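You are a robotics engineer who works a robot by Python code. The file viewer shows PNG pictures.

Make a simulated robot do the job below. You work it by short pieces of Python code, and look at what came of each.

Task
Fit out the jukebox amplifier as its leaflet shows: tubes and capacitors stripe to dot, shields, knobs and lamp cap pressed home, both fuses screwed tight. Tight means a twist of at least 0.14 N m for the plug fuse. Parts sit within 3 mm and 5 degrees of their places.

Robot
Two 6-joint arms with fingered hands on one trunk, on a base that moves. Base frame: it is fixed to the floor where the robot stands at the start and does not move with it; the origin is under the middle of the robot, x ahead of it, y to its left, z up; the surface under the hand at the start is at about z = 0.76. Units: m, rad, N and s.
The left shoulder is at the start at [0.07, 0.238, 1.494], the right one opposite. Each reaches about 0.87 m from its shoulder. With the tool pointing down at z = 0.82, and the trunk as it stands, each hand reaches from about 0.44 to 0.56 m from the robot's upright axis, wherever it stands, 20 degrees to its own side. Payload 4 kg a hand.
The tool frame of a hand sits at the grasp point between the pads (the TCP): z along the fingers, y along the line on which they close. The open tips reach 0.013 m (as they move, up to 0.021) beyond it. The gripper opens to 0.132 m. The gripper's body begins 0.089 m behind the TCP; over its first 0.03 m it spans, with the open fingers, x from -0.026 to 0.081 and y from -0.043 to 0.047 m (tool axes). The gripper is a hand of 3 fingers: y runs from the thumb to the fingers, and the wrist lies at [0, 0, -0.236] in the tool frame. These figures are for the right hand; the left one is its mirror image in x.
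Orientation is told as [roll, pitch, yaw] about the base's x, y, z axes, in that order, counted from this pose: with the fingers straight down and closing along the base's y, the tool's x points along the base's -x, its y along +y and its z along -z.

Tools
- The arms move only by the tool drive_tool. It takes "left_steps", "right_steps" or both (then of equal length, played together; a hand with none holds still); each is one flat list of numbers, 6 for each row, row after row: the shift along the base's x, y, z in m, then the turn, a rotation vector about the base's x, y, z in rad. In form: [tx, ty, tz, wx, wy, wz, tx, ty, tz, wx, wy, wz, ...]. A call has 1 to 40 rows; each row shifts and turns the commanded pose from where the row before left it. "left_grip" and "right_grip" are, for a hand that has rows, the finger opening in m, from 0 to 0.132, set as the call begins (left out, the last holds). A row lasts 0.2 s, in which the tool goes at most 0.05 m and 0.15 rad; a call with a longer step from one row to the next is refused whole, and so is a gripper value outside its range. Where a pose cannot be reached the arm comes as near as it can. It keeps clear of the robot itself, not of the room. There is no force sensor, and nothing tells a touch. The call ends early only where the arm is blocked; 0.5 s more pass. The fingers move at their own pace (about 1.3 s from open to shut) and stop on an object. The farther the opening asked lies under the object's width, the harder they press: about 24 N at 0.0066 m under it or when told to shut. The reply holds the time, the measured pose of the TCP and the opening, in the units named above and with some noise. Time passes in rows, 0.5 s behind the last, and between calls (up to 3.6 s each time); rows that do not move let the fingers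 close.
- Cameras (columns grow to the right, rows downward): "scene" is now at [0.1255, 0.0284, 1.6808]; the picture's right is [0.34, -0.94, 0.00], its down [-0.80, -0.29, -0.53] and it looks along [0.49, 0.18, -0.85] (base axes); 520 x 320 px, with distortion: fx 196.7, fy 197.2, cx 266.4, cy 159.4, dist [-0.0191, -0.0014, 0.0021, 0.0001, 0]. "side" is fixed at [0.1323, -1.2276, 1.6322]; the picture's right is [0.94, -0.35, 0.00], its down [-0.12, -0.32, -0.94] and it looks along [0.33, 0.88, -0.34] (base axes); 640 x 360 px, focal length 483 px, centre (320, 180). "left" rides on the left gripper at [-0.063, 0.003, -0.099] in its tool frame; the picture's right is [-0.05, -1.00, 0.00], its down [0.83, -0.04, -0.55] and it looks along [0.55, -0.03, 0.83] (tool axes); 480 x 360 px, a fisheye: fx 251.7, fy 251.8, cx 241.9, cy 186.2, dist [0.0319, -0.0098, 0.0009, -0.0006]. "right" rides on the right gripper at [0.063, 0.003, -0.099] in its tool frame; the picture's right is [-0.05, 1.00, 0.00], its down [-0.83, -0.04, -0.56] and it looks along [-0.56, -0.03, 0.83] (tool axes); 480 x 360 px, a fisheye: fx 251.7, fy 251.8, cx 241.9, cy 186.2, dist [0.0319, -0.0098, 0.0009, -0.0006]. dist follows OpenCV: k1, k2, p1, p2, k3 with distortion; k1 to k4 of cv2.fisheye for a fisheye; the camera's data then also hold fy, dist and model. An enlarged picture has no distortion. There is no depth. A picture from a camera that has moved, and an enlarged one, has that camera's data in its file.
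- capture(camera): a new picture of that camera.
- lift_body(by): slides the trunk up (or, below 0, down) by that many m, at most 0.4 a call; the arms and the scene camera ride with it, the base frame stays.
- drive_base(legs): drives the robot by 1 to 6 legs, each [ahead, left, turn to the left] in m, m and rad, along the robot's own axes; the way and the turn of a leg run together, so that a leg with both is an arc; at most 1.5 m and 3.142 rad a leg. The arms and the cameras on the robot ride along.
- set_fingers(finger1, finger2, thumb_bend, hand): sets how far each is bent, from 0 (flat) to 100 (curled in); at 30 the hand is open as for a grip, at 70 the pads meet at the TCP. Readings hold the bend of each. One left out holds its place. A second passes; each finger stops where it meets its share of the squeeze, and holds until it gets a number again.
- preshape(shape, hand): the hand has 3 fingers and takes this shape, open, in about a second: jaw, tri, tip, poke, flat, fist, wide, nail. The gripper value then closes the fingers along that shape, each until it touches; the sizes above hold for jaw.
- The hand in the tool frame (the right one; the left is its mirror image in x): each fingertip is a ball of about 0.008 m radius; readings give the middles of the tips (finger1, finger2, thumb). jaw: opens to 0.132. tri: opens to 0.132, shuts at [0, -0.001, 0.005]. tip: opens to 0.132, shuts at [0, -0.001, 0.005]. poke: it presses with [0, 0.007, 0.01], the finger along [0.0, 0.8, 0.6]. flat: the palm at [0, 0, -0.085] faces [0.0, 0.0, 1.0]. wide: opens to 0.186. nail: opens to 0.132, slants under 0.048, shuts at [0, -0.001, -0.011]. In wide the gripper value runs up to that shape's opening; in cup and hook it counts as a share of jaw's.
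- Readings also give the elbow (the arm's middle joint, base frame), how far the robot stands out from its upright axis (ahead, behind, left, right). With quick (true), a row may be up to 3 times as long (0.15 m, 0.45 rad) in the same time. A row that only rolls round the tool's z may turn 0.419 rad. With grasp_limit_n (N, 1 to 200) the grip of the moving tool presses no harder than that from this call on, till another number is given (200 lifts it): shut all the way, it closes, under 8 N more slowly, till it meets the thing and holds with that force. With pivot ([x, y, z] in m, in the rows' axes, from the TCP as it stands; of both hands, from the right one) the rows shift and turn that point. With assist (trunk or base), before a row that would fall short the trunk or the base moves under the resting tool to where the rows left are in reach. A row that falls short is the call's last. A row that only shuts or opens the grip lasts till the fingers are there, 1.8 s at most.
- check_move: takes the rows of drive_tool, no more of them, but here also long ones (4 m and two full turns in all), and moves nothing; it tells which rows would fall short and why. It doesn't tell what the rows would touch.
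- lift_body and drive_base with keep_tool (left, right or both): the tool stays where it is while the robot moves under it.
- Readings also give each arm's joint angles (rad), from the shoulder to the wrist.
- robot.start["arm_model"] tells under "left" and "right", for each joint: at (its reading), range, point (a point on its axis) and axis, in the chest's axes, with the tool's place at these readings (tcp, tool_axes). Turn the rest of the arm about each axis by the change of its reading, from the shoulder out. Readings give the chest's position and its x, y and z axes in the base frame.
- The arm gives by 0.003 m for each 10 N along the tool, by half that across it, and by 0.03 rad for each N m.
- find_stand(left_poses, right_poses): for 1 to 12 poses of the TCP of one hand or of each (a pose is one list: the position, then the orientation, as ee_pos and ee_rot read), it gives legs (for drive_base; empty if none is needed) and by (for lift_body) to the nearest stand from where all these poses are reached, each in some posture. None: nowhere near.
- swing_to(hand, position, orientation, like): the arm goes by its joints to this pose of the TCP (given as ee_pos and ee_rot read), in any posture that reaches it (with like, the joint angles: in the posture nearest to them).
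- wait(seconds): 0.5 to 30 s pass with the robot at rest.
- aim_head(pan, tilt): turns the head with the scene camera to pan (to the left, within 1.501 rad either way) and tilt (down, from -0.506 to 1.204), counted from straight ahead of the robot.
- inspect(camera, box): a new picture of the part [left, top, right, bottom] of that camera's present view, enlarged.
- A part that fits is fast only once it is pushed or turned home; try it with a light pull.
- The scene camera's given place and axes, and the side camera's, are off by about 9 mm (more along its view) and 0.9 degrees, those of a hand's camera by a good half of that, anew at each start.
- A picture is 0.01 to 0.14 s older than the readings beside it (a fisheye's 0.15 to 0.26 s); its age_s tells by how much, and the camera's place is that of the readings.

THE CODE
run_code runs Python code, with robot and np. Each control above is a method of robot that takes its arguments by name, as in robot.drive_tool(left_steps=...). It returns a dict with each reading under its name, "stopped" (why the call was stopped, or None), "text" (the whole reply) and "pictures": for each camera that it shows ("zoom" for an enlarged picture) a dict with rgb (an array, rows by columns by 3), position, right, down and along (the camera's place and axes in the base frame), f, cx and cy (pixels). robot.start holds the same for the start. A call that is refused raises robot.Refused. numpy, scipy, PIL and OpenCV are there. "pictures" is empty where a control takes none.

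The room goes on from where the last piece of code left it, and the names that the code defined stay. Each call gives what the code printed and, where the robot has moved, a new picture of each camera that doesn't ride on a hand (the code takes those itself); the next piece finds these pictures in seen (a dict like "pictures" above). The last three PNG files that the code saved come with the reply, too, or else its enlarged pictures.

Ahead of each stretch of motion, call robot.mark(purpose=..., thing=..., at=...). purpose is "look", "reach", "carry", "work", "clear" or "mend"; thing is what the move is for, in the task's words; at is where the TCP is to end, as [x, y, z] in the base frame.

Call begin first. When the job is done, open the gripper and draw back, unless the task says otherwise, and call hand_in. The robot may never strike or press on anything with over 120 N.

Request:
begin()

```text
The code runs in /workdir/runs/start0.
clock: 0.0
left_ee_pos: [0.3833, 0.4907, 1.1143]
left_ee_rot: [-0.002, 0.001, 0.0]
left_gripper_width: 0.1318
left_shape: jaw
left_bend: [30.0, 30.0, 30.0]
left_fingertips: [[-0.0117, 0.0741, 0.0053], [0.0132, 0.074, 0.0053], [0.0003, -0.0756, 0.0034]]
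left_joint angles: [-0.333, 1.443, 0.0, 1.883, -1.798, 1.292, -1.248]
left_elbow: [0.0825, 0.5581, 1.4488]
right_ee_pos: [0.6229, -0.0002, 1.0384]
right_ee_rot: [-0.001, 0.004, 0.0]
right_gripper_width: 0.132
right_shape: jaw
right_bend: [30.0, 30.0, 30.0]
right_fingertips: [[0.0114, 0.0746, 0.0054], [-0.0122, 0.0745, 0.005], [0.0001, -0.0752, 0.0045]]
right_joint angles: [1.182, -0.379, 0.0, 0.026, -0.148, -1.236, -1.169]
right_elbow: [0.3573, -0.118, 1.4067]
trunk travel left (down, up): [-0.94, 0.0]
robot x, y, heading: [-0.0009, -0.0045, 0.002]
stands out: [0.672, 0.235, 0.624, 0.306]
chest position: [0.003, 0.0025, 1.495]
chest axes: [[1.0, 0.0, -0.0026], [0.0, 1.0, -0.0018], [0.0026, 0.0018, 1.0]]
head pan, tilt: [0.342, 1.014]
at 0 s; pictures: scene, side
```

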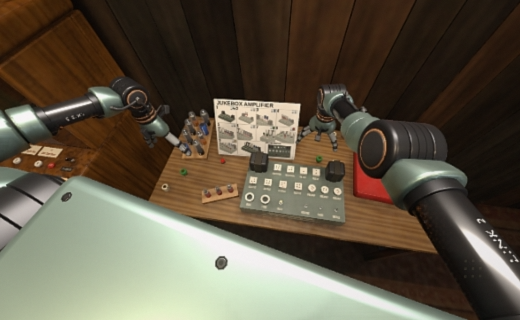

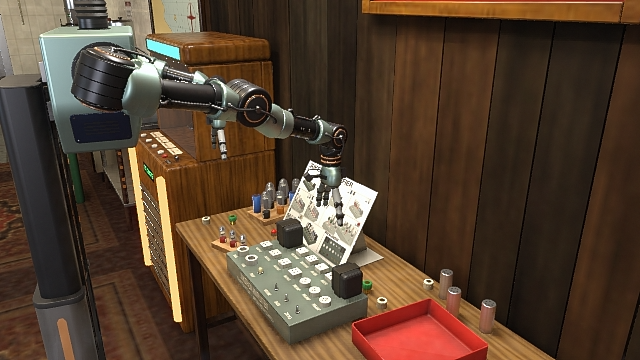

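```python
from PIL import Image
import cv2
print(robot.start.keys())
def save(p,name):
    Image.fromarray(np.array(p['rgb']).astype(np.uint8)).save(name)
r=robot.inspect(camera='scene',box=[208,92,308,166])
print(r['text']); p=r['pictures']['zoom']; print({k:(v if k!='rgb' else v.shape) for k,v in p.items()})
save(p,'a.png')
r=robot.inspect(camera='scene',box=[235,145,355,230]); save(r['pictures']['zoom'],'b.png')
r=robot.inspect(camera='scene',box=[150,100,250,210]); save(r['pictures']['zoom'],'c.png')
```

```text
dict_keys(['stopped', 'text', 'clock', 'left_ee_pos', 'left_ee_rot', 'left_gripper_width', 'left_shape', 'left_bend', 'left_fingertips', 'left_joint angles', 'left_elbow', 'right_ee_pos', 'right_ee_rot', 'right_gripper_width', 'right_shape', 'right_bend', 'right_fingertips', 'right_joint angles', 'right_elbow', 'trunk travel left (down, up)', 'robot x, y, heading', 'stands out', 'chest position', 'chest axes', 'head pan, tilt', 'pictures', 'arm_model'])
4.32 times; it has an f, cx and cy of its own
{'position': array([0.1255, 0.0284, 1.6808]), 'right': array([ 3.363e-01, -9.418e-01,  8.000e-04]), 'down': array([-0.8013, -0.2865, -0.5253]), 'along': array([ 0.4949,  0.176 , -0.8509]), 'f': 850.0, 'cx': 296.5, 'cy': 292.5, 'age_s': 0.026, 'rgb': (321, 520, 3)}
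at 0 s; pictures: a.png, b.png, c.png
```

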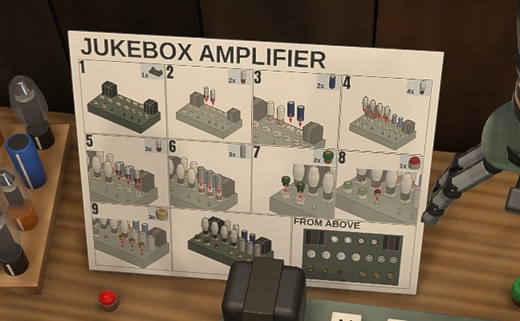

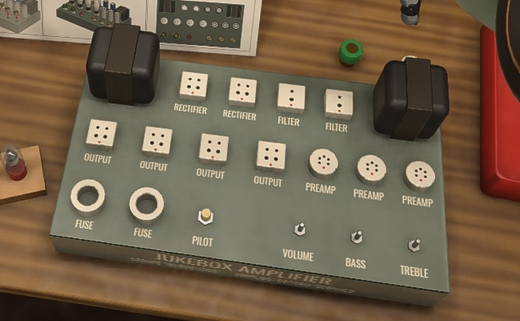

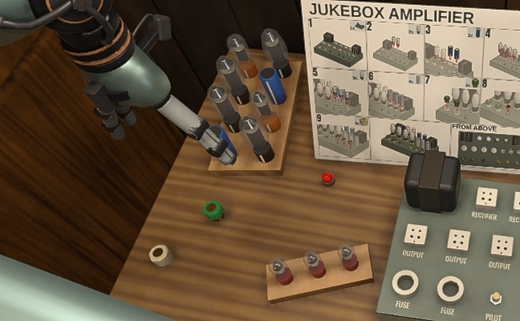

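```python
def zoom(cam,box,name=None,scale=1):
    r=robot.inspect(camera=cam,box=[int(b) for b in box]); p=r['pictures']['zoom']
    if name:
        im=Image.fromarray(np.array(p['rgb']).astype(np.uint8))
        if scale!=1: im=im.resize((int(im.width*scale),int(im.height*scale)),Image.LANCZOS)
        im.save(name)
    return p
p=zoom('scene',[212,104,260,134],'a.png',2);print(p['f'])
p=zoom('scene',[254,106,302,136],'b.png',2)
p=zoom('scene',[214,125,300,162],'c.png',2.5)
```

```text
2092.5
at 0 s; pictures: a.png, b.png, c.png
```

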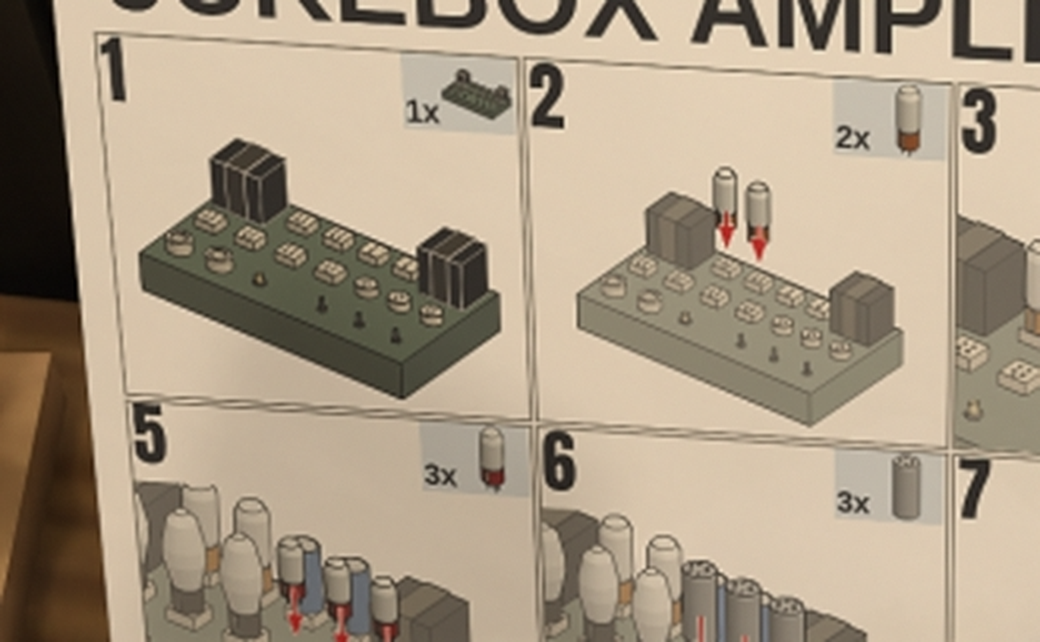

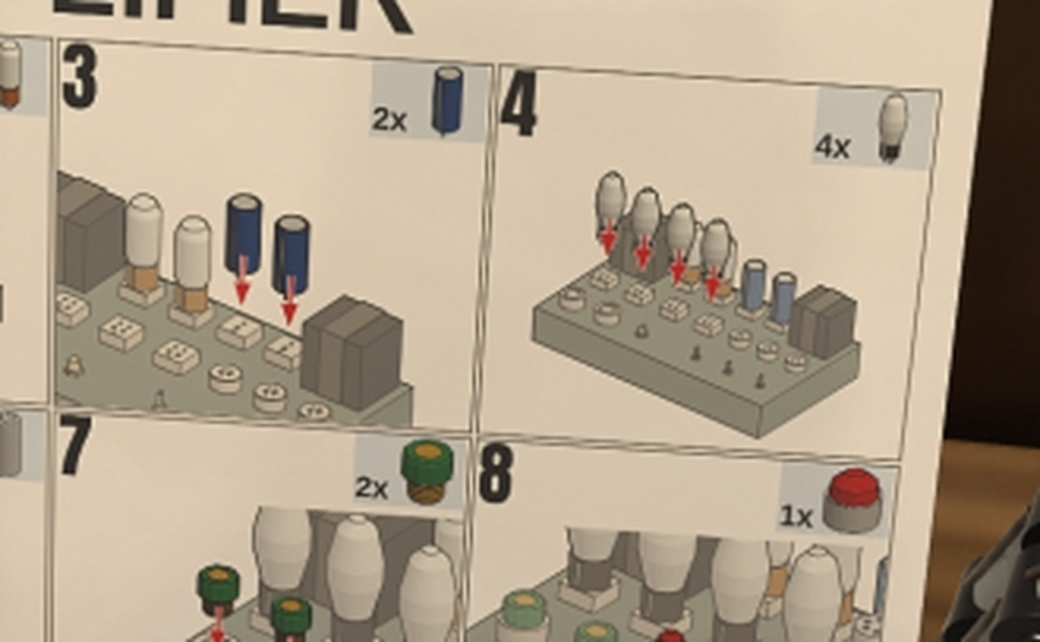

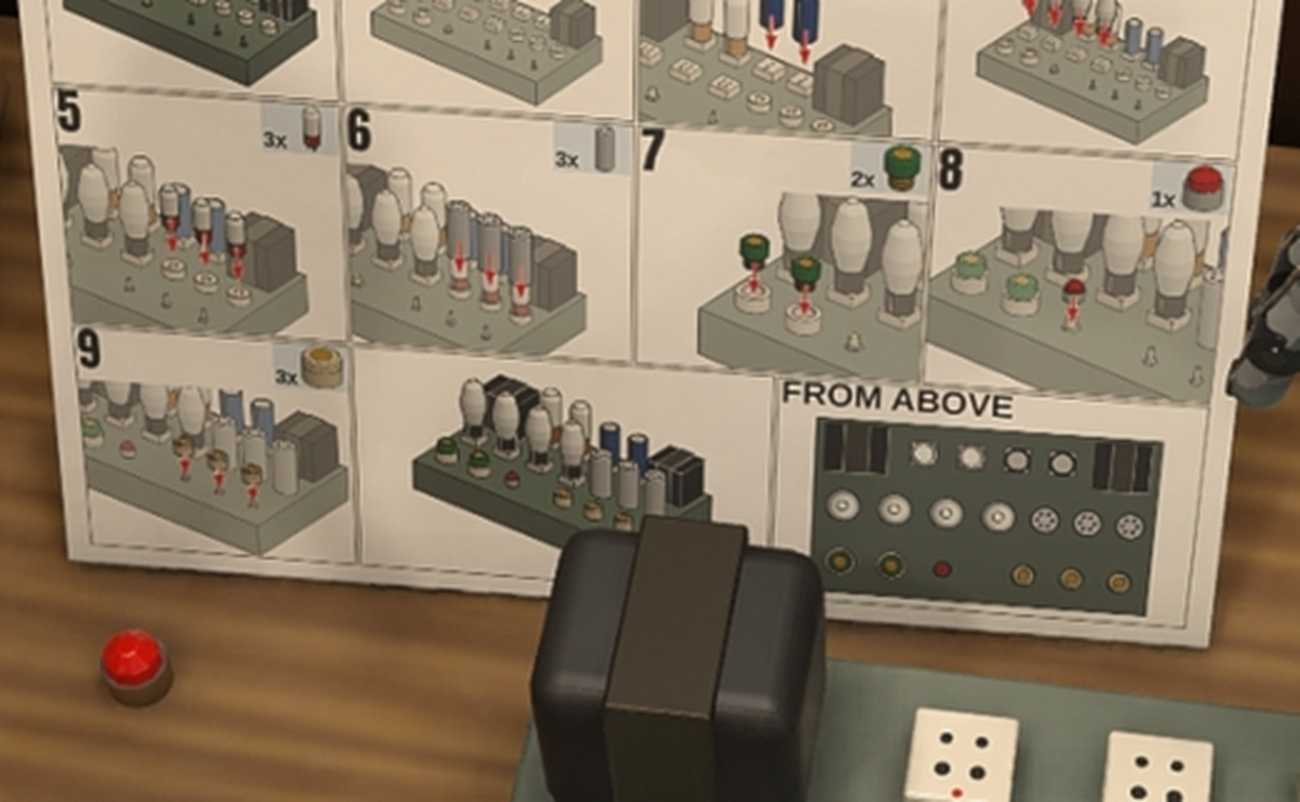

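```python
p=zoom('side',[190,170,320,270],'a.png',1.7);print(p['f'])
p=zoom('side',[215,210,400,350],'b.png',1.7)
p=zoom('side',[350,250,520,360],'c.png',1.7)
```

```text
1737.3
at 0 s; pictures: a.png, b.png, c.png
```

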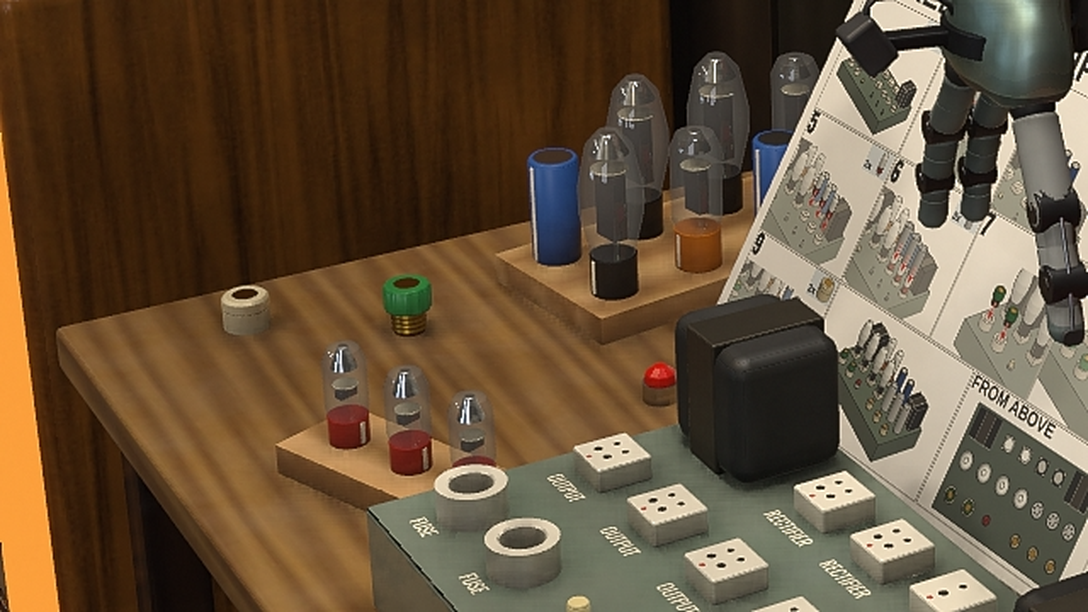

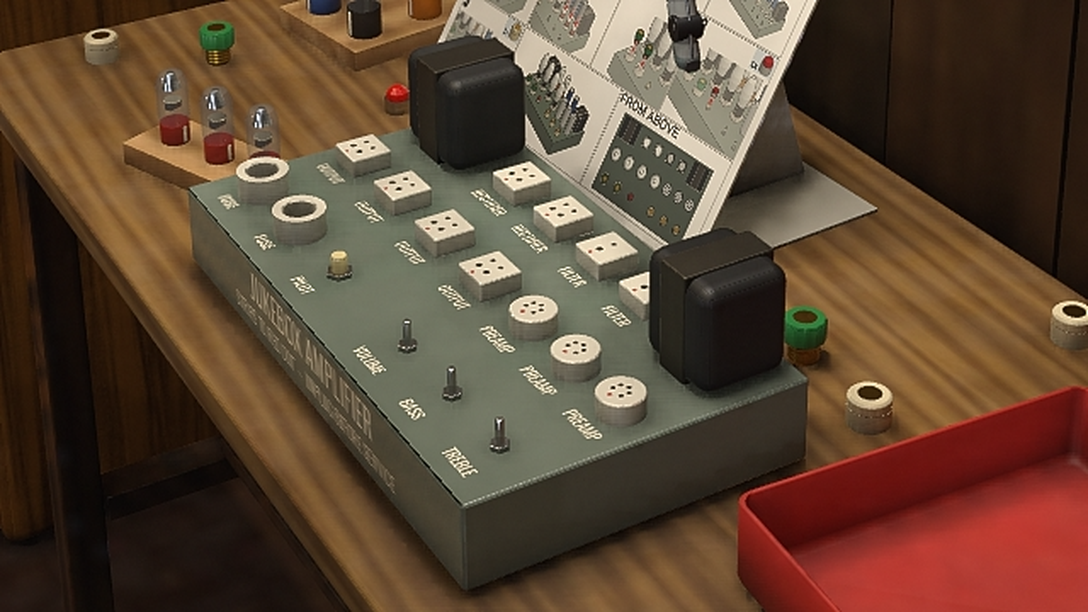

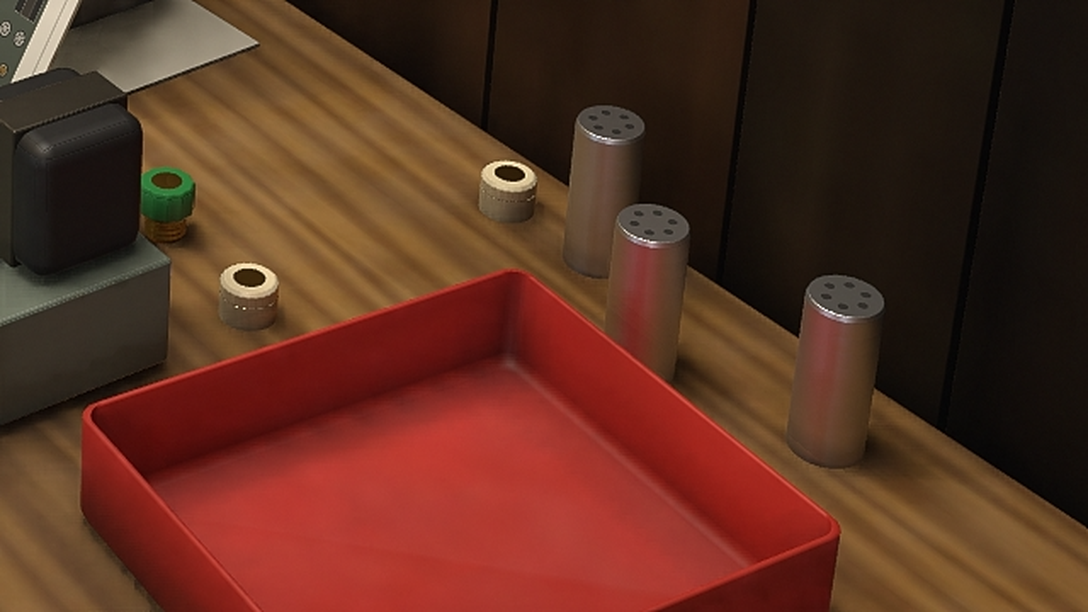

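```python
import json,time
print(robot.start['arm_model'])
for k,v in robot.start['pictures'].items(): print(k,{a:(b if a!='rgb' else b.shape) for a,b in v.items()})
rl=robot.capture(camera='left'); print(rl['text']); pl=rl['pictures']['left'];print({a:(b if a!='rgb' else b.shape) for a,b in pl.items()})
rr=robot.capture(camera='right'); pr=rr['pictures']['right'];print({a:(b if a!='rgb' else b.shape) for a,b in pr.items()})
def sv(p,name,scale=1):
    a=p['rgb'] if isinstance(p,dict) else p
    im=Image.fromarray(np.array(a).astype(np.uint8))
    if scale!=1: im=im.resize((int(im.width*scale),int(im.height*scale)),Image.LANCZOS)
    im.save(name)
sv(pl,'a.png',2);sv(pr,'b.png',2)
print([m for m in dir(robot) if not m.startswith('_')])
```

```text
{'left': {'at': [-0.33388, 1.44304, 0.0, 1.88251, -1.79751, 1.29137, -1.24861], 'range': [[-1.15192, 2.96706], [-0.40143, 2.56563], [0.0, 0.0], [0.03491, 2.51327], [-2.86234, 2.86234], [-2.00713, 2.00713], [-3.00197, 3.00197]], 'point': [[0.066, 0.1652, 0.0009], [0.066, 0.235, 0.001], [0.0621, 0.3304, -0.0104], [0.0811, 0.553, -0.0467], [0.1807, 0.5506, -0.0807], [0.3765, 0.4855, -0.1393], [0.3767, 0.4856, -0.1942]], 'axis': [[0.0, -1.0, -0.0018], [0.9457, 0.0006, -0.3251], [0.0, 0.0, 0.0], [-0.3225, -0.1257, -0.9382], [-0.9128, 0.3037, 0.2731], [0.3166, 0.9485, 0.0036], [-0.0038, -0.0025, 1.0]], 'slides': [False, False, False, False, False, False, False], 'tcp': [0.3774, 0.4861, -0.3756], 'tool_axes': [[-1.0, 0.0001, -0.0038], [0.0, 1.0, 0.0025], [0.0038, 0.0025, -1.0]]}, 'right': {'at': [1.18141, -0.37839, 0.0, 0.02601, -0.14905, -1.23604, -1.16902], 'range': [[-1.15192, 2.96706], [-0.40143, 2.56563], [0.0, 0.0], [0.03491, 2.51327], [-2.86234, 2.86234], [-2.00713, 2.00713], [-3.00197, 3.00197]], 'point': [[0.066, -0.1705, 0.0003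], [0.066, -0.2403, 0.0002], [0.1488, -0.2047, -0.0334], [0.3532, -0.1218, -0.0842], [0.4304, -0.0841, -0.1451], [0.6171, -0.0047, -0.2149], [0.6172, -0.0046, -0.2699]], 'axis': [[0.0, -1.0, -0.0018], [-0.3771, 0.0016, -0.9262], [0.0, 0.0, 0.0], [0.3422, -0.929, -0.141], [0.8702, 0.3699, -0.3256], [0.391, -0.9204, -0.0006], [0.0026, 0.0018, -1.0]], 'slides': [False, False, False, False, False, False, False], 'tcp': [0.6177, -0.0043, -0.4512], 'tool_axes': [[-1.0, 0.0001, -0.0026], [0.0001, 1.0, 0.0018], [0.0026, 0.0018, -1.0]]}}
scene {'position': array([0.1255, 0.0284, 1.6808]), 'right': array([ 3.363e-01, -9.418e-01,  8.000e-04]), 'down': array([-0.8013, -0.2865, -0.5253]), 'along': array([ 0.4949,  0.176 , -0.8509]), 'f': 196.7, 'cx': 266.4, 'cy': 159.4, 'fy': 197.2, 'dist': array([-0.0191, -0.0014,  0.0021,  0.0001,  0.    ]), 'model': 'radial', 'age_s': 0.026, 'rgb': (320, 520, 3)}
right {'position': array([0.5607, 0.003 , 1.1393]), 'right': array([ 0.0504,  0.9987, -0.002 ]), 'down': array([ 0.832 , -0.0409,  0.5532]), 'along': array([ 0.5524, -0.0295, -0.8331]), 'f': 251.7, 'cx': 241.9, 'cy': 186.2, 'fy': 251.8, 'dist': array([ 0.0319, -0.0098,  0.0009, -0.0006]), 'model': 'fisheye', 'age_s': 0.17, 'rgb': (360, 480, 3)}
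left {'position': array([0.4457, 0.4933, 1.2142]), 'right': array([ 5.240e-02, -9.987e-01,  7.000e-04]), 'down': array([-0.8303, -0.0432,  0.5556]), 'along': array([-0.5549, -0.0297, -0.8314]), 'f': 251.7, 'cx': 241.9, 'cy': 186.2, 'fy': 251.8, 'dist': array([ 0.0319, -0.0098,  0.0009, -0.0006]), 'model': 'fisheye', 'age_s': 0.214, 'rgb': (360, 480, 3)}
side {'position': array([ 0.1323, -1.2276,  1.6322]), 'right': array([ 0.937 , -0.3495,  0.    ]), 'down': array([-0.1192, -0.3197, -0.94  ]), 'along': array([ 0.3285,  0.8807, -0.3412]), 'f': 482.6, 'cx': 320.0, 'cy': 180.0, 'age_s': 0.037, 'rgb': (360, 640, 3)}
taken
{'position': array([0.4457, 0.4933, 1.2142]), 'right': array([ 5.240e-02, -9.987e-01,  7.000e-04]), 'down': array([-0.8303, -0.0432,  0.5556]), 'along': array([-0.5549, -0.0297, -0.8314]), 'f': 251.7, 'cx': 241.9, 'cy': 186.2, 'fy': 251.8, 'dist': array([ 0.0319, -0.0098,  0.0009, -0.0006]), 'model': 'fisheye', 'age_s': 0.214, 'rgb': (360, 480, 3)}
{'position': array([0.5607, 0.003 , 1.1393]), 'right': array([ 0.0504,  0.9987, -0.002 ]), 'down': array([ 0.832 , -0.0409,  0.5532]), 'along': array([ 0.5524, -0.0295, -0.8331]), 'f': 251.7, 'cx': 241.9, 'cy': 186.2, 'fy': 251.8, 'dist': array([ 0.0319, -0.0098,  0.0009, -0.0006]), 'model': 'fisheye', 'age_s': 0.17, 'rgb': (360, 480, 3)}
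['Refused', 'start']
at 0 s; pictures: a.png, b.png
```

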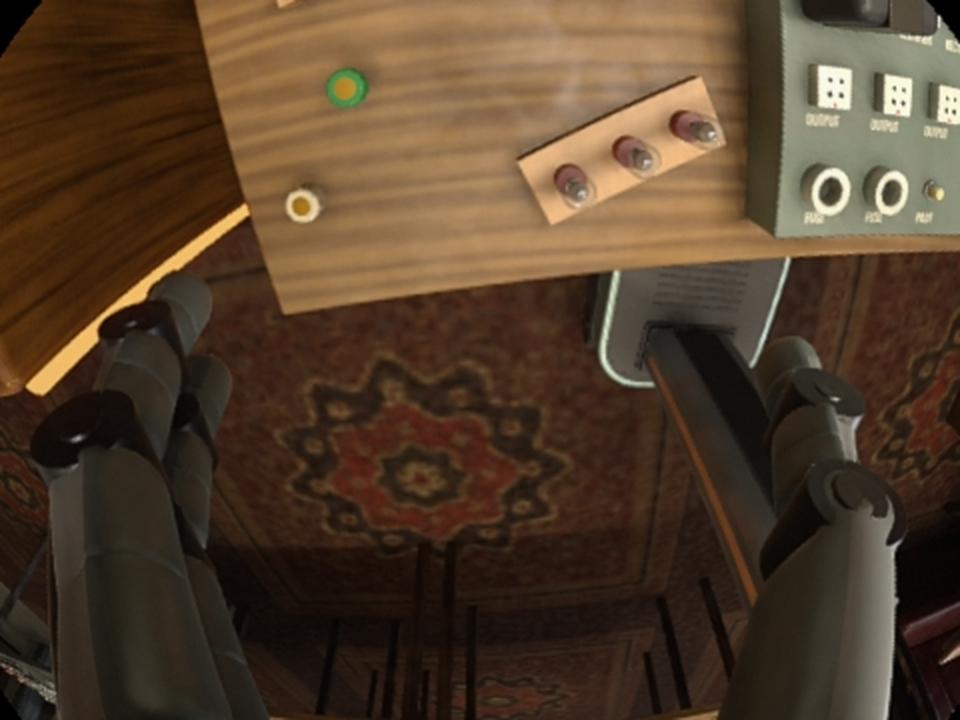

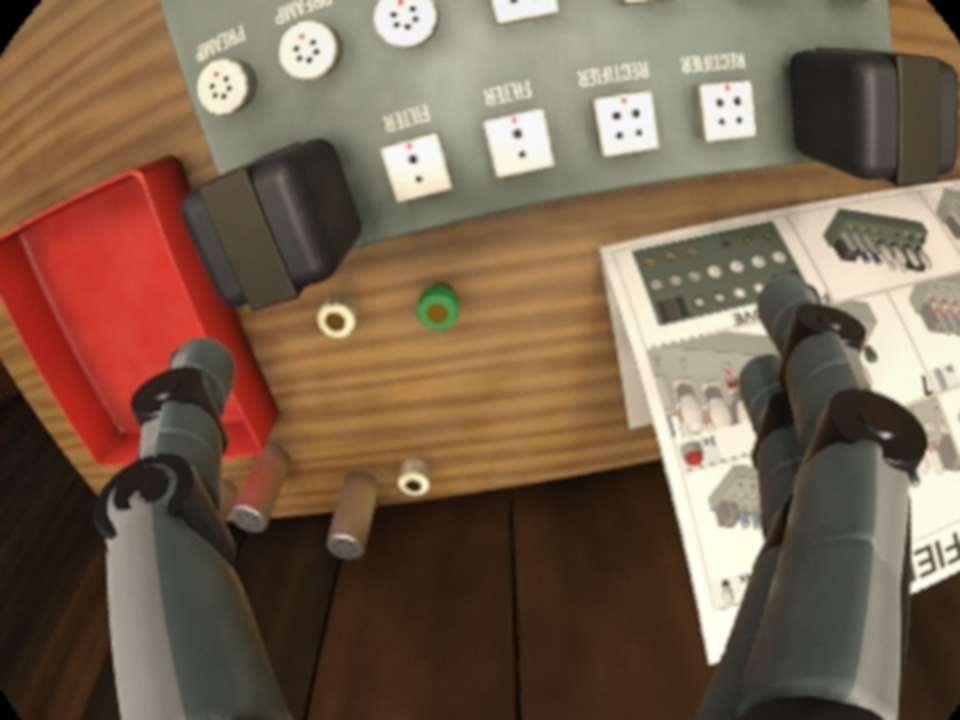

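```python
lib = r'''
import numpy as np, cv2, pickle
from PIL import Image, ImageDraw
from scipy.spatial.transform import Rotation as Rot
from scipy.optimize import least_squares
np.set_printoptions(precision=4,suppress=True,linewidth=160)
R0=np.diag([-1.,1.,-1.])
def rpy2R(rpy): return Rot.from_euler('xyz',rpy).as_matrix()@R0
def R2rpy(R): return Rot.from_matrix(R@R0.T).as_euler('xyz')
def camR(p):
    R=np.stack([p['right'],p['down'],p['along']],1).astype(float)
    u,s,vt=np.linalg.svd(R); return u@vt
def pix2cam(p,uv):
    uv=np.atleast_2d(np.array(uv,float))
    K=np.array([[p['f'],0,p['cx']],[0,p.get('fy',p['f']),p['cy']],[0,0,1.]])
    m=p.get('model')
    if m=='fisheye':
        d=np.array(p['dist']); xy=(uv-K[:2,2])/[K[0,0],K[1,1]]; td=np.linalg.norm(xy,axis=1)+1e-12; t=td.copy()
        for _ in range(15): t=td/(1+d[0]*t**2+d[1]*t**4+d[2]*t**6+d[3]*t**8)
        return np.c_[xy/td[:,None]*np.sin(t)[:,None],np.cos(t)]
    if m=='radial': xy=cv2.undistortPoints(uv.reshape(-1,1,2),K,np.array(p['dist'])).reshape(-1,2)
    else: xy=(uv-K[:2,2])/[K[0,0],K[1,1]]
    v=np.c_[xy,np.ones(len(xy))]; return v/np.linalg.norm(v,axis=1)[:,None]
def cam2pix(p,v):
    v=np.atleast_2d(v); m=p.get('model'); f=np.array([p['f'],p.get('fy',p['f'])]); c=np.array([p['cx'],p['cy']])
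    if m=='fisheye':
        d=np.array(p['dist']); r=np.linalg.norm(v[:,:2],axis=1)+1e-12; t=np.arctan2(r,v[:,2])
        td=t*(1+d[0]*t**2+d[1]*t**4+d[2]*t**6+d[3]*t**8); return v[:,:2]/r[:,None]*td[:,None]*f+c
    xy=v[:,:2]/v[:,2:3]
    if m=='radial':
        k1,k2,p1,p2,k3=p['dist']; x,y=xy.T; r2=x*x+y*y; g=1+k1*r2+k2*r2**2+k3*r2**3
        xy=np.c_[x*g+2*p1*x*y+p2*(r2+2*x*x),y*g+p1*(r2+2*y*y)+2*p2*x*y]
    return xy*f+c
CAL={c:np.zeros(6) for c in ['left','right','scene','side']}
def pose(p,cal=None):
    R=camR(p); t=np.array(p['position'],float)
    c=(CAL if cal is None else cal).get(p.get('cam'),np.zeros(6))
    t=t+R@c[:3]; R=R@Rot.from_rotvec(c[3:]).as_matrix()
    if 'dp' in p:
        D=Rot.from_rotvec(p['dp'][3:]).as_matrix(); t=t+p['dp'][:3]; R=D@R
    return t,R
def proj(p,X,cal=None):
    t,R=pose(p,cal); return cam2pix(p,(np.atleast_2d(np.array(X,float))-t)@R)
def ray(p,uv,cal=None):
    t,R=pose(p,cal); return t,pix2cam(p,uv)@R.T
def onz(p,uv,z):
    t,d=ray(p,uv); X=t+d*((z-t[2])/d[:,2])[:,None]; return X[0] if len(X)==1 else X
def tri(obs):
    A=np.zeros((3,3));b=np.zeros(3);rs=[]
    for p,uv in obs:
        t,d=ray(p,uv);d=d[0];M=np.eye(3)-np.outer(d,d);A+=M;b+=M@t;rs.append((M,t))
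    X=np.linalg.solve(A,b); return X,np.array([np.linalg.norm(M@(X-t)) for M,t in rs])
def sv(p,name,scale=1,pts=None,grid=0,gamma=1):
    a=np.array(p['rgb'] if isinstance(p,dict) else p).astype(np.uint8)
    if gamma!=1: a=(255*(a/255.)**gamma).astype(np.uint8)
    im=Image.fromarray(a)
    if scale!=1: im=im.resize((int(im.width*scale),int(im.height*scale)),Image.BICUBIC)
    d=ImageDraw.Draw(im)
    if grid:
        for x in range(0,a.shape[1],grid):
            X=(x+.5)*scale; d.line([X,0,X,8],fill=(255,255,0)); d.text((X+2,8),str(x),fill=(255,255,0))
        for y in range(0,a.shape[0],grid):
            Y=(y+.5)*scale; d.line([0,Y,8,Y],fill=(255,255,0)); d.text((10,Y-4),str(y),fill=(255,255,0))
    if pts is not None:
        for u,v in np.atleast_2d(pts):
            u=(u+.5)*scale;v=(v+.5)*scale; d.ellipse([u-1.2,v-1.2,u+1.2,v+1.2],fill=(0,255,255))
    if name: im.save(name)
    return im
def mosaic(ims,name,cols=2):
    w=max(i.width for i in ims);h=max(i.height for i in ims);rows=(len(ims)+cols-1)//cols
    M=Image.new('RGB',(w*min(cols,len(ims)),h*rows))
    for k,i in enumerate(ims): M.paste(i,((k%cols)*w,(k//cols)*h))
    M.save(name)
SIZE={'left':(480,360),'right':(480,360),'scene':(520,320),'side':(640,360)}
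def cap(cam):
    p=dict(robot.capture(camera=cam)['pictures'][cam]);p['cam']=cam;return p
def zoom(cam,box):
    p=dict(robot.inspect(camera=cam,box=[int(round(b)) for b in box])['pictures']['zoom']);p['cam']=cam;return p
def zoomat(full,X,k=6):
    cam=full['cam'];W,H=SIZE[cam];u,v=proj(full,X)[0];w=W/k/2;h=H/k/2
    u=np.clip(u,w,W-w);v=np.clip(v,h,H-h)
    return zoom(cam,[u-w,v-h,u+w,v+h])
'''
open('lib.py','w').write(lib); exec(lib)
F0={c:cap(c) for c in SIZE}
z=zoom('right',[180,40,260,100]);print({a:(b if a!='rgb' else b.shape) for a,b in z.items()})
sv(z,'a.png',2)
sc=F0['scene'];sd=F0['side']
for nm,a,b in [('knobL',(165,186.5),(205.5,217)),('fuseL',(184,171),(232.5,217)),('lamp',(222,160),(273.5,230.5)),('fuse1',(249.5,196),(243.5,249)),('fuseR',(319,158),(366.5,283)),('pre3',(338,190.5),(325,298.5))]:
    print(nm,tri([(sc,a),(sd,b)]))
```

```text
{'position': array([0.5607, 0.003 , 1.1393]), 'right': array([ 0.0504,  0.9987, -0.002 ]), 'down': array([ 0.832 , -0.0409,  0.5532]), 'along': array([ 0.5524, -0.0295, -0.8331]), 'f': 1329.2, 'cx': 372.9, 'cy': 916.4, 'age_s': 0.17, 'rgb': (480, 480, 3), 'cam': 'right'}
knobL (array([0.3213, 0.6077, 0.8244]), array([0.0007, 0.0007]))
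fuseL (array([0.4234, 0.5666, 0.8256]), array([0.0006, 0.0006]))
lamp (array([0.5547, 0.4267, 0.806 ]), array([0.0017, 0.0017]))
fuse1 (array([0.3956, 0.2028, 0.8687]), array([0.0016, 0.0016]))
fuseR (array([ 0.7296, -0.0475,  0.8121]), array([0.0016, 0.0016]))
pre3 (array([ 0.5498, -0.1567,  0.8668]), array([0.0036, 0.0036]))
at 0 s; pictures: a.png
```

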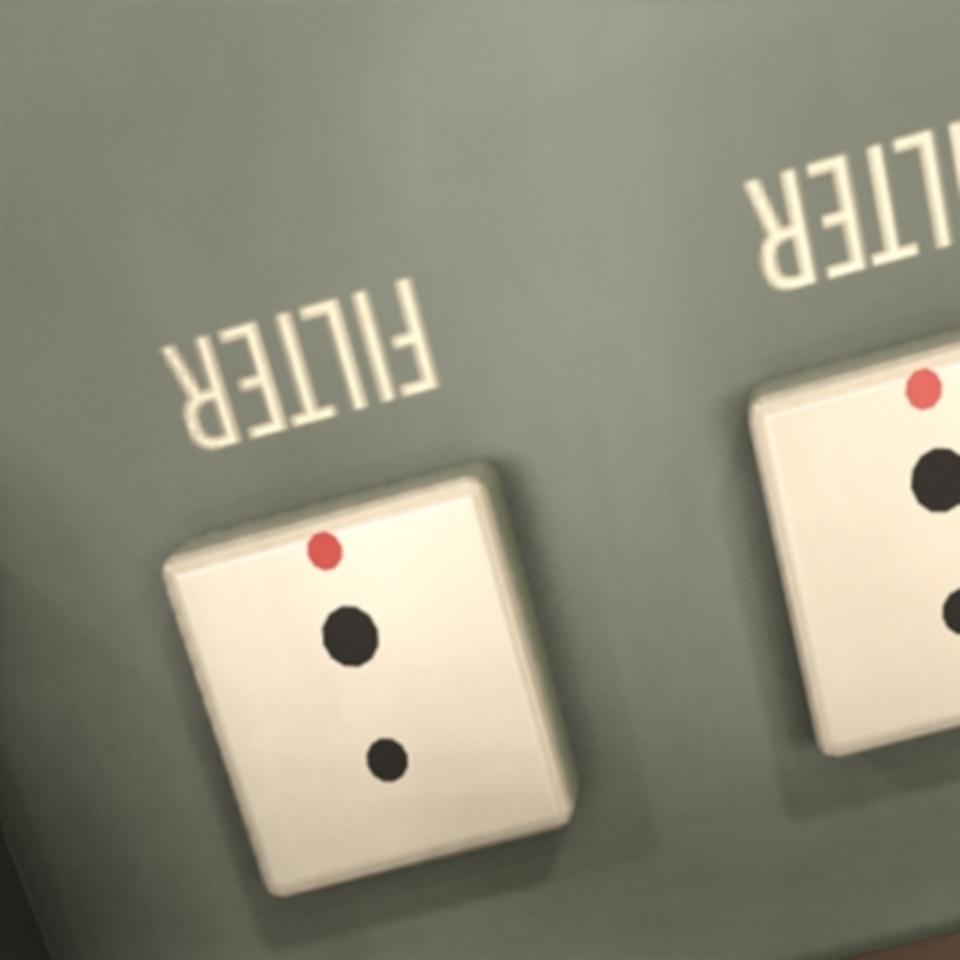

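```python
zb=zoom('scene',[235,145,355,230])
px=dict(R1=(194,85),R2=(243,91),C1=(291,97),C2=(338,103),O1=(101,133),O2=(157,140),O3=(214,147),O4=(271,155),P1=(323,161),P2=(371,167),P3=(420,173),F1=(87,195),F2=(146,202),L=(206,214),K1=(300,228),K2=(357,236),K3=(415,244))
# rough triangulation scene + right
pr=F0['right'];pl=F0['left']
for n,uv in dict(R1=(363.5,55.5),R2=(313,62),C1=(259.5,71.5),C2=(208.5,84),P3=(111,43),P2=(154,24.5)).items():
    print(n,tri([(zb,px[n]),(pr,uv)]))
for n,uv in dict(O1=(416,43.5),O2=(447,47.5),F1=(414.5,94.5),F2=(444,95)).items():
    print(n,tri([(zb,px[n]),(pl,uv)]))
```

```text
R1 (array([0.5754, 0.1325, 0.8679]), array([0.002, 0.002]))
R2 (array([0.586 , 0.0728, 0.8711]), array([0.0026, 0.0026]))
C1 (array([0.5966, 0.0154, 0.8721]), array([0.0034, 0.0034]))
C2 (array([ 0.6091, -0.0403,  0.8672]), array([0.0046, 0.0046]))
P3 (array([ 0.5493, -0.15  ,  0.8617]), array([0.0071, 0.0071]))
P2 (array([ 0.538 , -0.0941,  0.8646]), array([0.006, 0.006]))
O1 (array([0.4827, 0.2213, 0.8457]), array([0.0004, 0.0004]))
O2 (array([0.4963, 0.1526, 0.8466]), array([0., 0.]))
F1 (array([0.3997, 0.2058, 0.8513]), array([0.0001, 0.0001]))
F2 (array([0.4139, 0.1378, 0.8518]), array([0.0007, 0.0007]))
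at 0 s; pictures: 018_zoom.png
```

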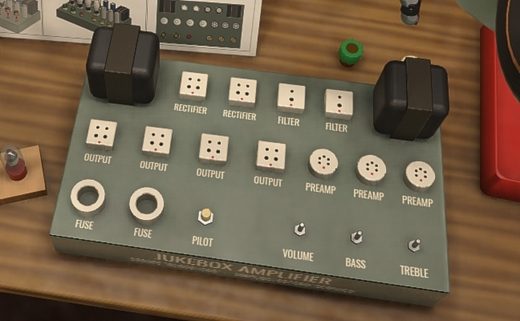

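```python
zs=zoom('side',[215,210,400,350]); zs1=zoom('side',[190,170,320,270]); zs2=zoom('side',[350,250,520,360]); zc=zoom('scene',[150,100,250,210])
OBS=[]
def add(p,d,s=1,sig=1.0):
    for n,uv in d.items(): OBS.append((p,n,(np.array(uv,float)+.5)/s-.5,sig))
add(zb,{k:v for k,v in px.items() if k[0] in 'RCOPF'},1,1)
add(pr,dict(R1=(727,111),R2=(626,124),C1=(519,143),C2=(417,168),P3=(222,87),P2=(308,49),fuseR=(438,313),knobR1=(336,321),knobR2=(414,484)),2,.7)
add(pl,dict(O1=(832,87),O2=(894,95),F1=(829,189),F2=(888,190),fuseL=(345,88),knobL=(301,206)),2,.7)
add(zs,dict(R1=(521,176),R2=(563,211),C1=(607,251),O1=(363,147),O2=(402,185),O3=(445,226),O4=(490,267),P1=(533,309),P2=(576,349),P3=(620,391),F1=(262,170),F2=(299,209),fuseR=(805,315),knobR1=(869,391),knobL=(101,35),fuseL=(216,27)),1.7,1)
add(zs2,dict(knobR2=(509,173)),1.7,1)
add(zc,dict(knobL=(160,252),fuseL=(212,208)),1,1)
add(zb,dict(fuseR=(351,48)),1,1)
PRI=dict(left=[.003]*3+[.005]*3,right=[.003]*3+[.005]*3,scene=[.006,.006,.009]+[.011]*3,side=[.006,.006,.009]+[.011]*3)
def BA(OBS,extra=None,verbose=True):
    names=sorted({o[1] for o in OBS}); cams=list(CAL)
    X0={n:tri([(o[0],o[2]) for o in OBS if o[1]==n])[0] for n in names}
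    x0=np.r_[np.concatenate([CAL[c] for c in cams]),np.concatenate([X0[n] for n in names])]
    def un(x): return {c:x[6*i:6*i+6] for i,c in enumerate(cams)},{n:x[24+3*i:27+3*i] for i,n in enumerate(names)}
    def f(x):
        cal,X=un(x); r=[(proj(p,X[n],cal)[0]-uv)/s for p,n,uv,s in OBS]
        r+=[cal[c]/PRI[c] for c in cams]
        if extra: r.append(extra(X))
        return np.concatenate(r)
    s=least_squares(f,x0,x_scale=.001); cal,X=un(s.x); CAL.update(cal)
    if verbose:
        print('rms',np.sqrt(np.mean(s.fun[:2*len(OBS)]**2)))
        for c in cams: print(c,cal[c])
    return X,s
def flat(X):
    g=[X[n][2] for n in X if n[0] in 'RCO' and len(n)==2]; return (np.array(g)-np.mean(g))/.0005
X,s=BA(OBS,flat)
for n in X: print(n,X[n])
```

```text
rms 0.30430050815482235
left [-0.0013  0.0006  0.0035 -0.0012 -0.0033  0.0031]
right [-0.0014  0.003  -0.0004 -0.0036 -0.0005 -0.0022]
scene [ 0.0012  0.0004 -0.0077  0.0015 -0.0096  0.0169]
side [ 0.0013 -0.0012  0.0082 -0.0057 -0.      0.0019]
C1 [0.6033 0.0178 0.8511]
C2 [ 0.6143 -0.0404  0.8512]
F1 [0.396  0.2147 0.8556]
F2 [0.4095 0.1465 0.8548]
O1 [0.4784 0.2298 0.8514]
O2 [0.4914 0.1611 0.8512]
O3 [0.5047 0.0912 0.8512]
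O4 [0.5172 0.0228 0.8513]
P1 [ 0.5287 -0.0389  0.8517]
P2 [ 0.5388 -0.0952  0.8522]
P3 [ 0.5495 -0.1513  0.8527]
R1 [0.5803 0.1409 0.8513]
R2 [0.5921 0.0789 0.8514]
fuseL [0.431  0.6023 0.8038]
fuseR [ 0.7329 -0.043   0.8039]
knobL [0.3304 0.6492 0.7921]
knobR1 [ 0.7409 -0.128   0.7917]
knobR2 [ 0.9291 -0.0887  0.7905]
at 0 s; pictures: 020_zoom.png, 021_zoom.png, 022_zoom.png
```

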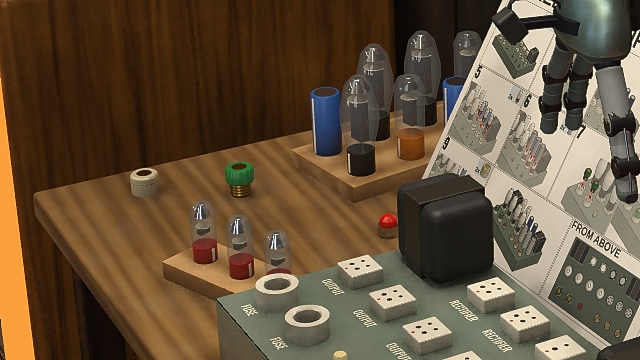

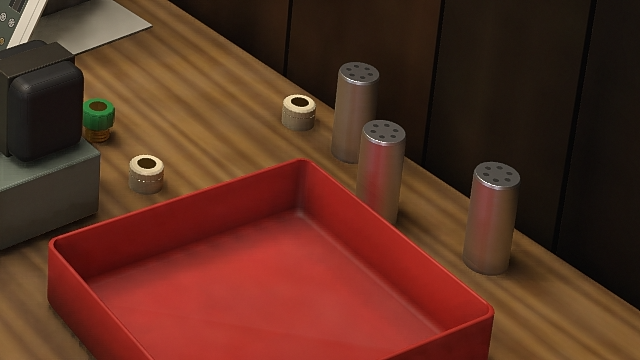

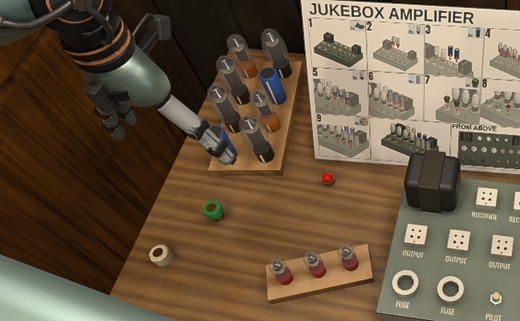

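```python
lib2=r'''
def rect(p,C,half=.022,res=.0002,U=(0,-1,0),V=(-1,0,0)):
    n=int(round(2*half/res))+1; a=(np.arange(n)-(n-1)/2)*res; U=np.array(U,float);V=np.array(V,float)
    G=np.array(C)[None,None]+a[None,:,None]*U+a[:,None,None]*V
    uv=proj(p,G.reshape(-1,3)).reshape(n,n,2).astype(np.float32)
    return cv2.remap(np.array(p['rgb']).astype(np.uint8),uv[...,0],uv[...,1],cv2.INTER_CUBIC),G
def gat(G,u,v): return G[0,0]+(G[0,1]-G[0,0])*u+(G[1,0]-G[0,0])*v
from scipy import ndimage as ndi
def blobs(p,C,rmax=.0185,res=.0002):
    im,G=rect(p,C,res=res); f=cv2.GaussianBlur(im.astype(np.float32),(0,0),1)
    bg=cv2.morphologyEx(f,cv2.MORPH_CLOSE,cv2.getStructuringElement(cv2.MORPH_ELLIPSE,(45,45)))
    d=1-f[...,1]/np.maximum(bg[...,1],1); lab,n=ndi.label(d>.25); out=[]
    for i in range(1,n+1):
        m=lab==i
        if m.sum()<30: continue
        m2=m&(d>.5*d[m].max()); 
        md=ndi.binary_dilation(m2,iterations=2); w=np.clip(d/d[m].max()*2-.5,0,1)*md
        v,u=ndi.center_of_mass(w); P=gat(G,u,v)
        if np.linalg.norm(P-C)>rmax: continue
        yy,xx=np.nonzero(m2); e=np.linalg.eigvalsh(np.cov(xx,yy))
        if e[1]/e[0]>2.2: continue
        col=f[m2].mean(0)/bg[m2].mean(0)
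        out.append(dict(P=P,uv=proj(p,P)[0],dia=2*np.sqrt(w.sum()/np.pi)*res,red=col[0]-col[1]>.2,ruv=(u,v)))
    return out,im
def visible(full,X,m=8):
    t,R=pose(full);v=(np.array(X)-t)@R
    if v[2]<=0.02: return False
    u,v=proj(full,X)[0];W,H=SIZE[full['cam']];return m<u<W-m and m<v<H-m
'''
open('lib2.py','w').write(lib2); exec(lib2)
SOCK=['R1','R2','C1','C2','O1','O2','O3','O4','P1','P2','P3']
ZT={};ims=[]
for n in SOCK:
    for c in SIZE:
        if not visible(F0[c],X[n]): continue
        z=zoomat(F0[c],X[n]); b,im=blobs(z,X[n]); ZT[n,c]=z
        I=sv(im,None,1,pts=[q['ruv'] for q in b] if b else None); ImageDraw.Draw(I).text((2,2),n+c,fill=(255,255,0)); ims.append(I)
        print(n,c,[(tuple(np.round((q['P']-X[n])[:2]*1000,1)),round(q['dia']*1000,1),'R' if q['red'] else '') for q in b].__repr__().replace('np.float64',''))
mosaic(ims,'a.png',7)
```

```text
R1 right [(((7.2), (-2.5)), np.float32(4.2), ''), (((5.0), (8.8)), np.float32(4.2), ''), (((-4.1), (-4.7)), np.float32(5.2), ''), (((-6.3), (6.7)), np.float32(5.2), ''), (((-13.5), (-0.6)), np.float32(3.4), 'R')]
R1 scene [(((9.0), (-3.4)), np.float32(3.7), ''), (((6.9), (7.9)), np.float32(3.8), ''), (((-2.3), (-5.4)), np.float32(4.9), ''), (((-4.3), (5.8)), np.float32(4.9), ''), (((-11.5), (-1.4)), np.float32(3.0), 'R')]
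R1 side [(((8.2), (-1.4)), np.float32(3.8), ''), (((6.1), (9.8)), np.float32(3.8), ''), (((-3.0), (-3.6)), np.float32(5.0), ''), (((-5.1), (7.7)), np.float32(4.9), ''), (((-12.1), (0.5)), np.float32(3.0), 'R')]
R2 right [(((7.2), (-3.2)), np.float32(4.2), ''), (((5.1), (8.2)), np.float32(4.2), ''), (((-4.1), (-5.3)), np.float32(5.2), ''), (((-6.2), (6.0)), np.float32(5.2), ''), (((-13.4), (-1.2)), np.float32(3.4), 'R')]
R2 scene [(((9.1), (-3.6)), np.float32(3.9), ''), (((6.9), (7.5)), np.float32(3.7), ''), (((-2.2), (-5.8)), np.float32(4.8), ''), (((-4.3), (5.5)), np.float32(5.0), ''), (((-11.4), (-1.6)), np.float32(2.9), 'R')]
R2 side [(((7.9), (-1.4)), np.float32(3.9), ''), (((5.9), (9.8)), np.float32(3.9), ''), (((-3.2), (-3.5)), np.float32(4.9), ''), (((-5.3), (7.7)), np.float32(4.8), ''), (((-12.4), (0.6)), np.float32(3.1), 'R')]
C1 right [(((7.0), (2.0)), np.float32(4.2), ''), (((-5.0), (-0.2)), np.float32(5.6), ''), (((-12.9), (-1.7)), np.float32(3.4), 'R')]
C1 scene [(((8.5), (1.8)), np.float32(3.9), ''), (((-3.3), (-0.4)), np.float32(5.2), ''), (((-11.2), (-1.8)), np.float32(3.0), 'R')]
C1 side [(((7.4), (4.8)), np.float32(3.9), ''), (((-4.3), (2.5)), np.float32(5.3), ''), (((-12.1), (1.0)), np.float32(3.2), 'R')]
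C2 right [(((7.2), (0.7)), np.float32(4.2), ''), (((-4.7), (-1.6)), np.float32(5.6), ''), (((-12.7), (-3.1)), np.float32(3.4), 'R')]
C2 scene [(((8.6), (0.4)), np.float32(3.9), ''), (((-3.2), (-1.8)), np.float32(5.3), ''), (((-11.1), (-3.2)), np.float32(3.1), 'R')]
C2 side [(((-4.4), (1.5)), np.float32(5.4), ''), (((-12.3), (-0.0)), np.float32(3.1), 'R')]
O1 left [(((6.9), (-9.3)), np.float32(4.1), ''), (((4.7), (2.0)), np.float32(4.1), ''), (((-4.4), (-11.4)), np.float32(5.1), ''), (((-6.6), (-0.1)), np.float32(5.1), ''), (((-13.7), (-7.2)), np.float32(3.3), 'R')]
O1 scene [(((7.9), (-3.9)), np.float32(3.9), ''), (((5.8), (7.4)), np.float32(4.0), ''), (((-3.4), (-6.0)), np.float32(4.9), ''), (((-5.5), (5.3)), np.float32(4.8), ''), (((-12.6), (-1.9)), np.float32(3.1), 'R')]
O1 side [(((7.6), (-2.9)), np.float32(3.8), ''), (((5.5), (8.3)), np.float32(3.8), ''), (((-3.5), (-5.1)), np.float32(4.8), ''), (((-5.7), (6.1)), np.float32(4.9), ''), (((-12.8), (-1.0)), np.float32(3.1), 'R')]
O2 left [(((7.3), (-10.0)), np.float32(3.9), ''), (((5.2), (1.3)), np.float32(3.8), ''), (((-4.0), (-12.1)), np.float32(4.8), ''), (((-6.2), (-0.8)), np.float32(4.8), ''), (((-13.3), (-7.9)), np.float32(3.0), 'R')]
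O2 scene [(((7.7), (-4.5)), np.float32(3.9), ''), (((5.6), (6.8)), np.float32(3.8), ''), (((-3.5), (-6.6)), np.float32(4.9), ''), (((-5.6), (4.7)), np.float32(4.8), ''), (((-12.8), (-2.4)), np.float32(2.9), 'R')]
O2 side [(((7.6), (-2.8)), np.float32(3.9), ''), (((5.5), (8.3)), np.float32(3.9), ''), (((-3.6), (-5.0)), np.float32(4.9), ''), (((-5.7), (6.2)), np.float32(4.9), ''), (((-12.7), (-0.9)), np.float32(3.1), 'R')]
O3 scene [(((7.3), (-3.8)), np.float32(4.0), ''), (((5.2), (7.4)), np.float32(3.9), ''), (((-4.0), (-6.0)), np.float32(4.9), ''), (((-6.1), (5.3)), np.float32(4.9), ''), (((-13.2), (-1.8)), np.float32(3.0), 'R')]
O3 side [(((7.0), (-1.9)), np.float32(3.9), ''), (((4.9), (9.3)), np.float32(3.9), ''), (((-4.1), (-4.0)), np.float32(5.0), ''), (((-6.2), (7.2)), np.float32(4.8), ''), (((-13.3), (0.1)), np.float32(3.1), 'R')]
O4 scene [(((7.7), (-4.7)), np.float32(3.9), ''), (((5.6), (6.7)), np.float32(3.8), ''), (((-3.6), (-6.7)), np.float32(4.9), ''), (((-5.7), (4.6)), np.float32(4.9), ''), (((-12.8), (-2.6)), np.float32(3.0), 'R')]
O4 side [(((7.3), (-2.5)), np.float32(4.0), ''), (((5.2), (8.6)), np.float32(3.9), ''), (((-3.8), (-4.7)), np.float32(4.9), ''), (((-5.9), (6.5)), np.float32(4.9), ''), (((-12.9), (-0.7)), np.float32(3.1), 'R')]
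P1 right [(((5.4), (0.2)), np.float32(3.6), ''), (((3.4), (-5.5)), np.float32(3.6), ''), (((1.5), (4.8)), np.float32(3.6), ''), (((-2.5), (-6.7)), np.float32(3.6), ''), (((-4.5), (3.6)), np.float32(3.6), ''), (((-8.9), (-2.6)), np.float32(3.4), 'R')]
P1 scene [(((6.6), (0.4)), np.float32(3.3), ''), (((4.6), (-5.3)), np.float32(3.3), ''), (((2.7), (5.0)), np.float32(3.2), ''), (((-1.4), (-6.4)), np.float32(3.3), ''), (((-3.3), (3.9)), np.float32(3.2), ''), (((-7.7), (-2.2)), np.float32(3.1), 'R')]
P1 side [(((6.4), (2.3)), np.float32(3.4), ''), (((4.4), (-3.3)), np.float32(3.3), ''), (((2.5), (6.9)), np.float32(3.4), ''), (((-1.5), (-4.5)), np.float32(3.4), ''), (((-3.3), (5.8)), np.float32(3.4), ''), (((-7.7), (-0.4)), np.float32(3.1), 'R')]
P2 right [(((6.1), (0.2)), np.float32(3.5), ''), (((4.1), (-5.5)), np.float32(3.6), ''), (((2.1), (4.8)), np.float32(3.6), ''), (((-1.8), (-6.6)), np.float32(3.6), ''), (((-3.8), (3.6)), np.float32(3.6), ''), (((-8.2), (-2.5)), np.float32(3.4), 'R')]
P2 scene [(((7.1), (0.3)), np.float32(3.4), ''), (((5.1), (-5.3)), np.float32(3.2), ''), (((3.2), (4.9)), np.float32(3.1), ''), (((-0.8), (-6.4)), np.float32(3.3), ''), (((-2.7), (3.8)), np.float32(3.2), ''), (((-7.2), (-2.4)), np.float32(3.1), 'R')]
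P2 side [(((6.5), (1.9)), np.float32(3.3), ''), (((4.5), (-3.8)), np.float32(3.3), ''), (((2.6), (6.5)), np.float32(3.4), ''), (((-1.4), (-4.8)), np.float32(3.4), ''), (((-3.2), (5.3)), np.float32(3.4), ''), (((-7.7), (-0.8)), np.float32(3.1), 'R')]
P3 right [(((6.1), (0.4)), np.float32(3.5), ''), (((4.1), (-5.2)), np.float32(3.5), ''), (((2.2), (5.0)), np.float32(3.5), ''), (((-1.8), (-6.4)), np.float32(3.5), ''), (((-3.8), (3.8)), np.float32(3.5), ''), (((-8.2), (-2.3)), np.float32(3.3), 'R')]
P3 scene [(((6.5), (0.2)), np.float32(3.4), ''), (((4.5), (-5.5)), np.float32(3.2), ''), (((2.6), (4.8)), np.float32(3.2), ''), (((-1.4), (-6.5)), np.float32(3.3), ''), (((-3.3), (3.8)), np.float32(3.3), ''), (((-7.8), (-2.4)), np.float32(3.1), 'R')]
P3 side [(((5.8), (1.4)), np.float32(3.4), ''), (((3.9), (-4.2)), np.float32(3.5), ''), (((2.0), (6.0)), np.float32(3.4), ''), (((-1.9), (-5.4)), np.float32(3.4), ''), (((-3.9), (4.8)), np.float32(3.4), ''), (((-8.2), (-1.3)), np.float32(3.2), 'R')]
at 0 s; pictures: a.png
```

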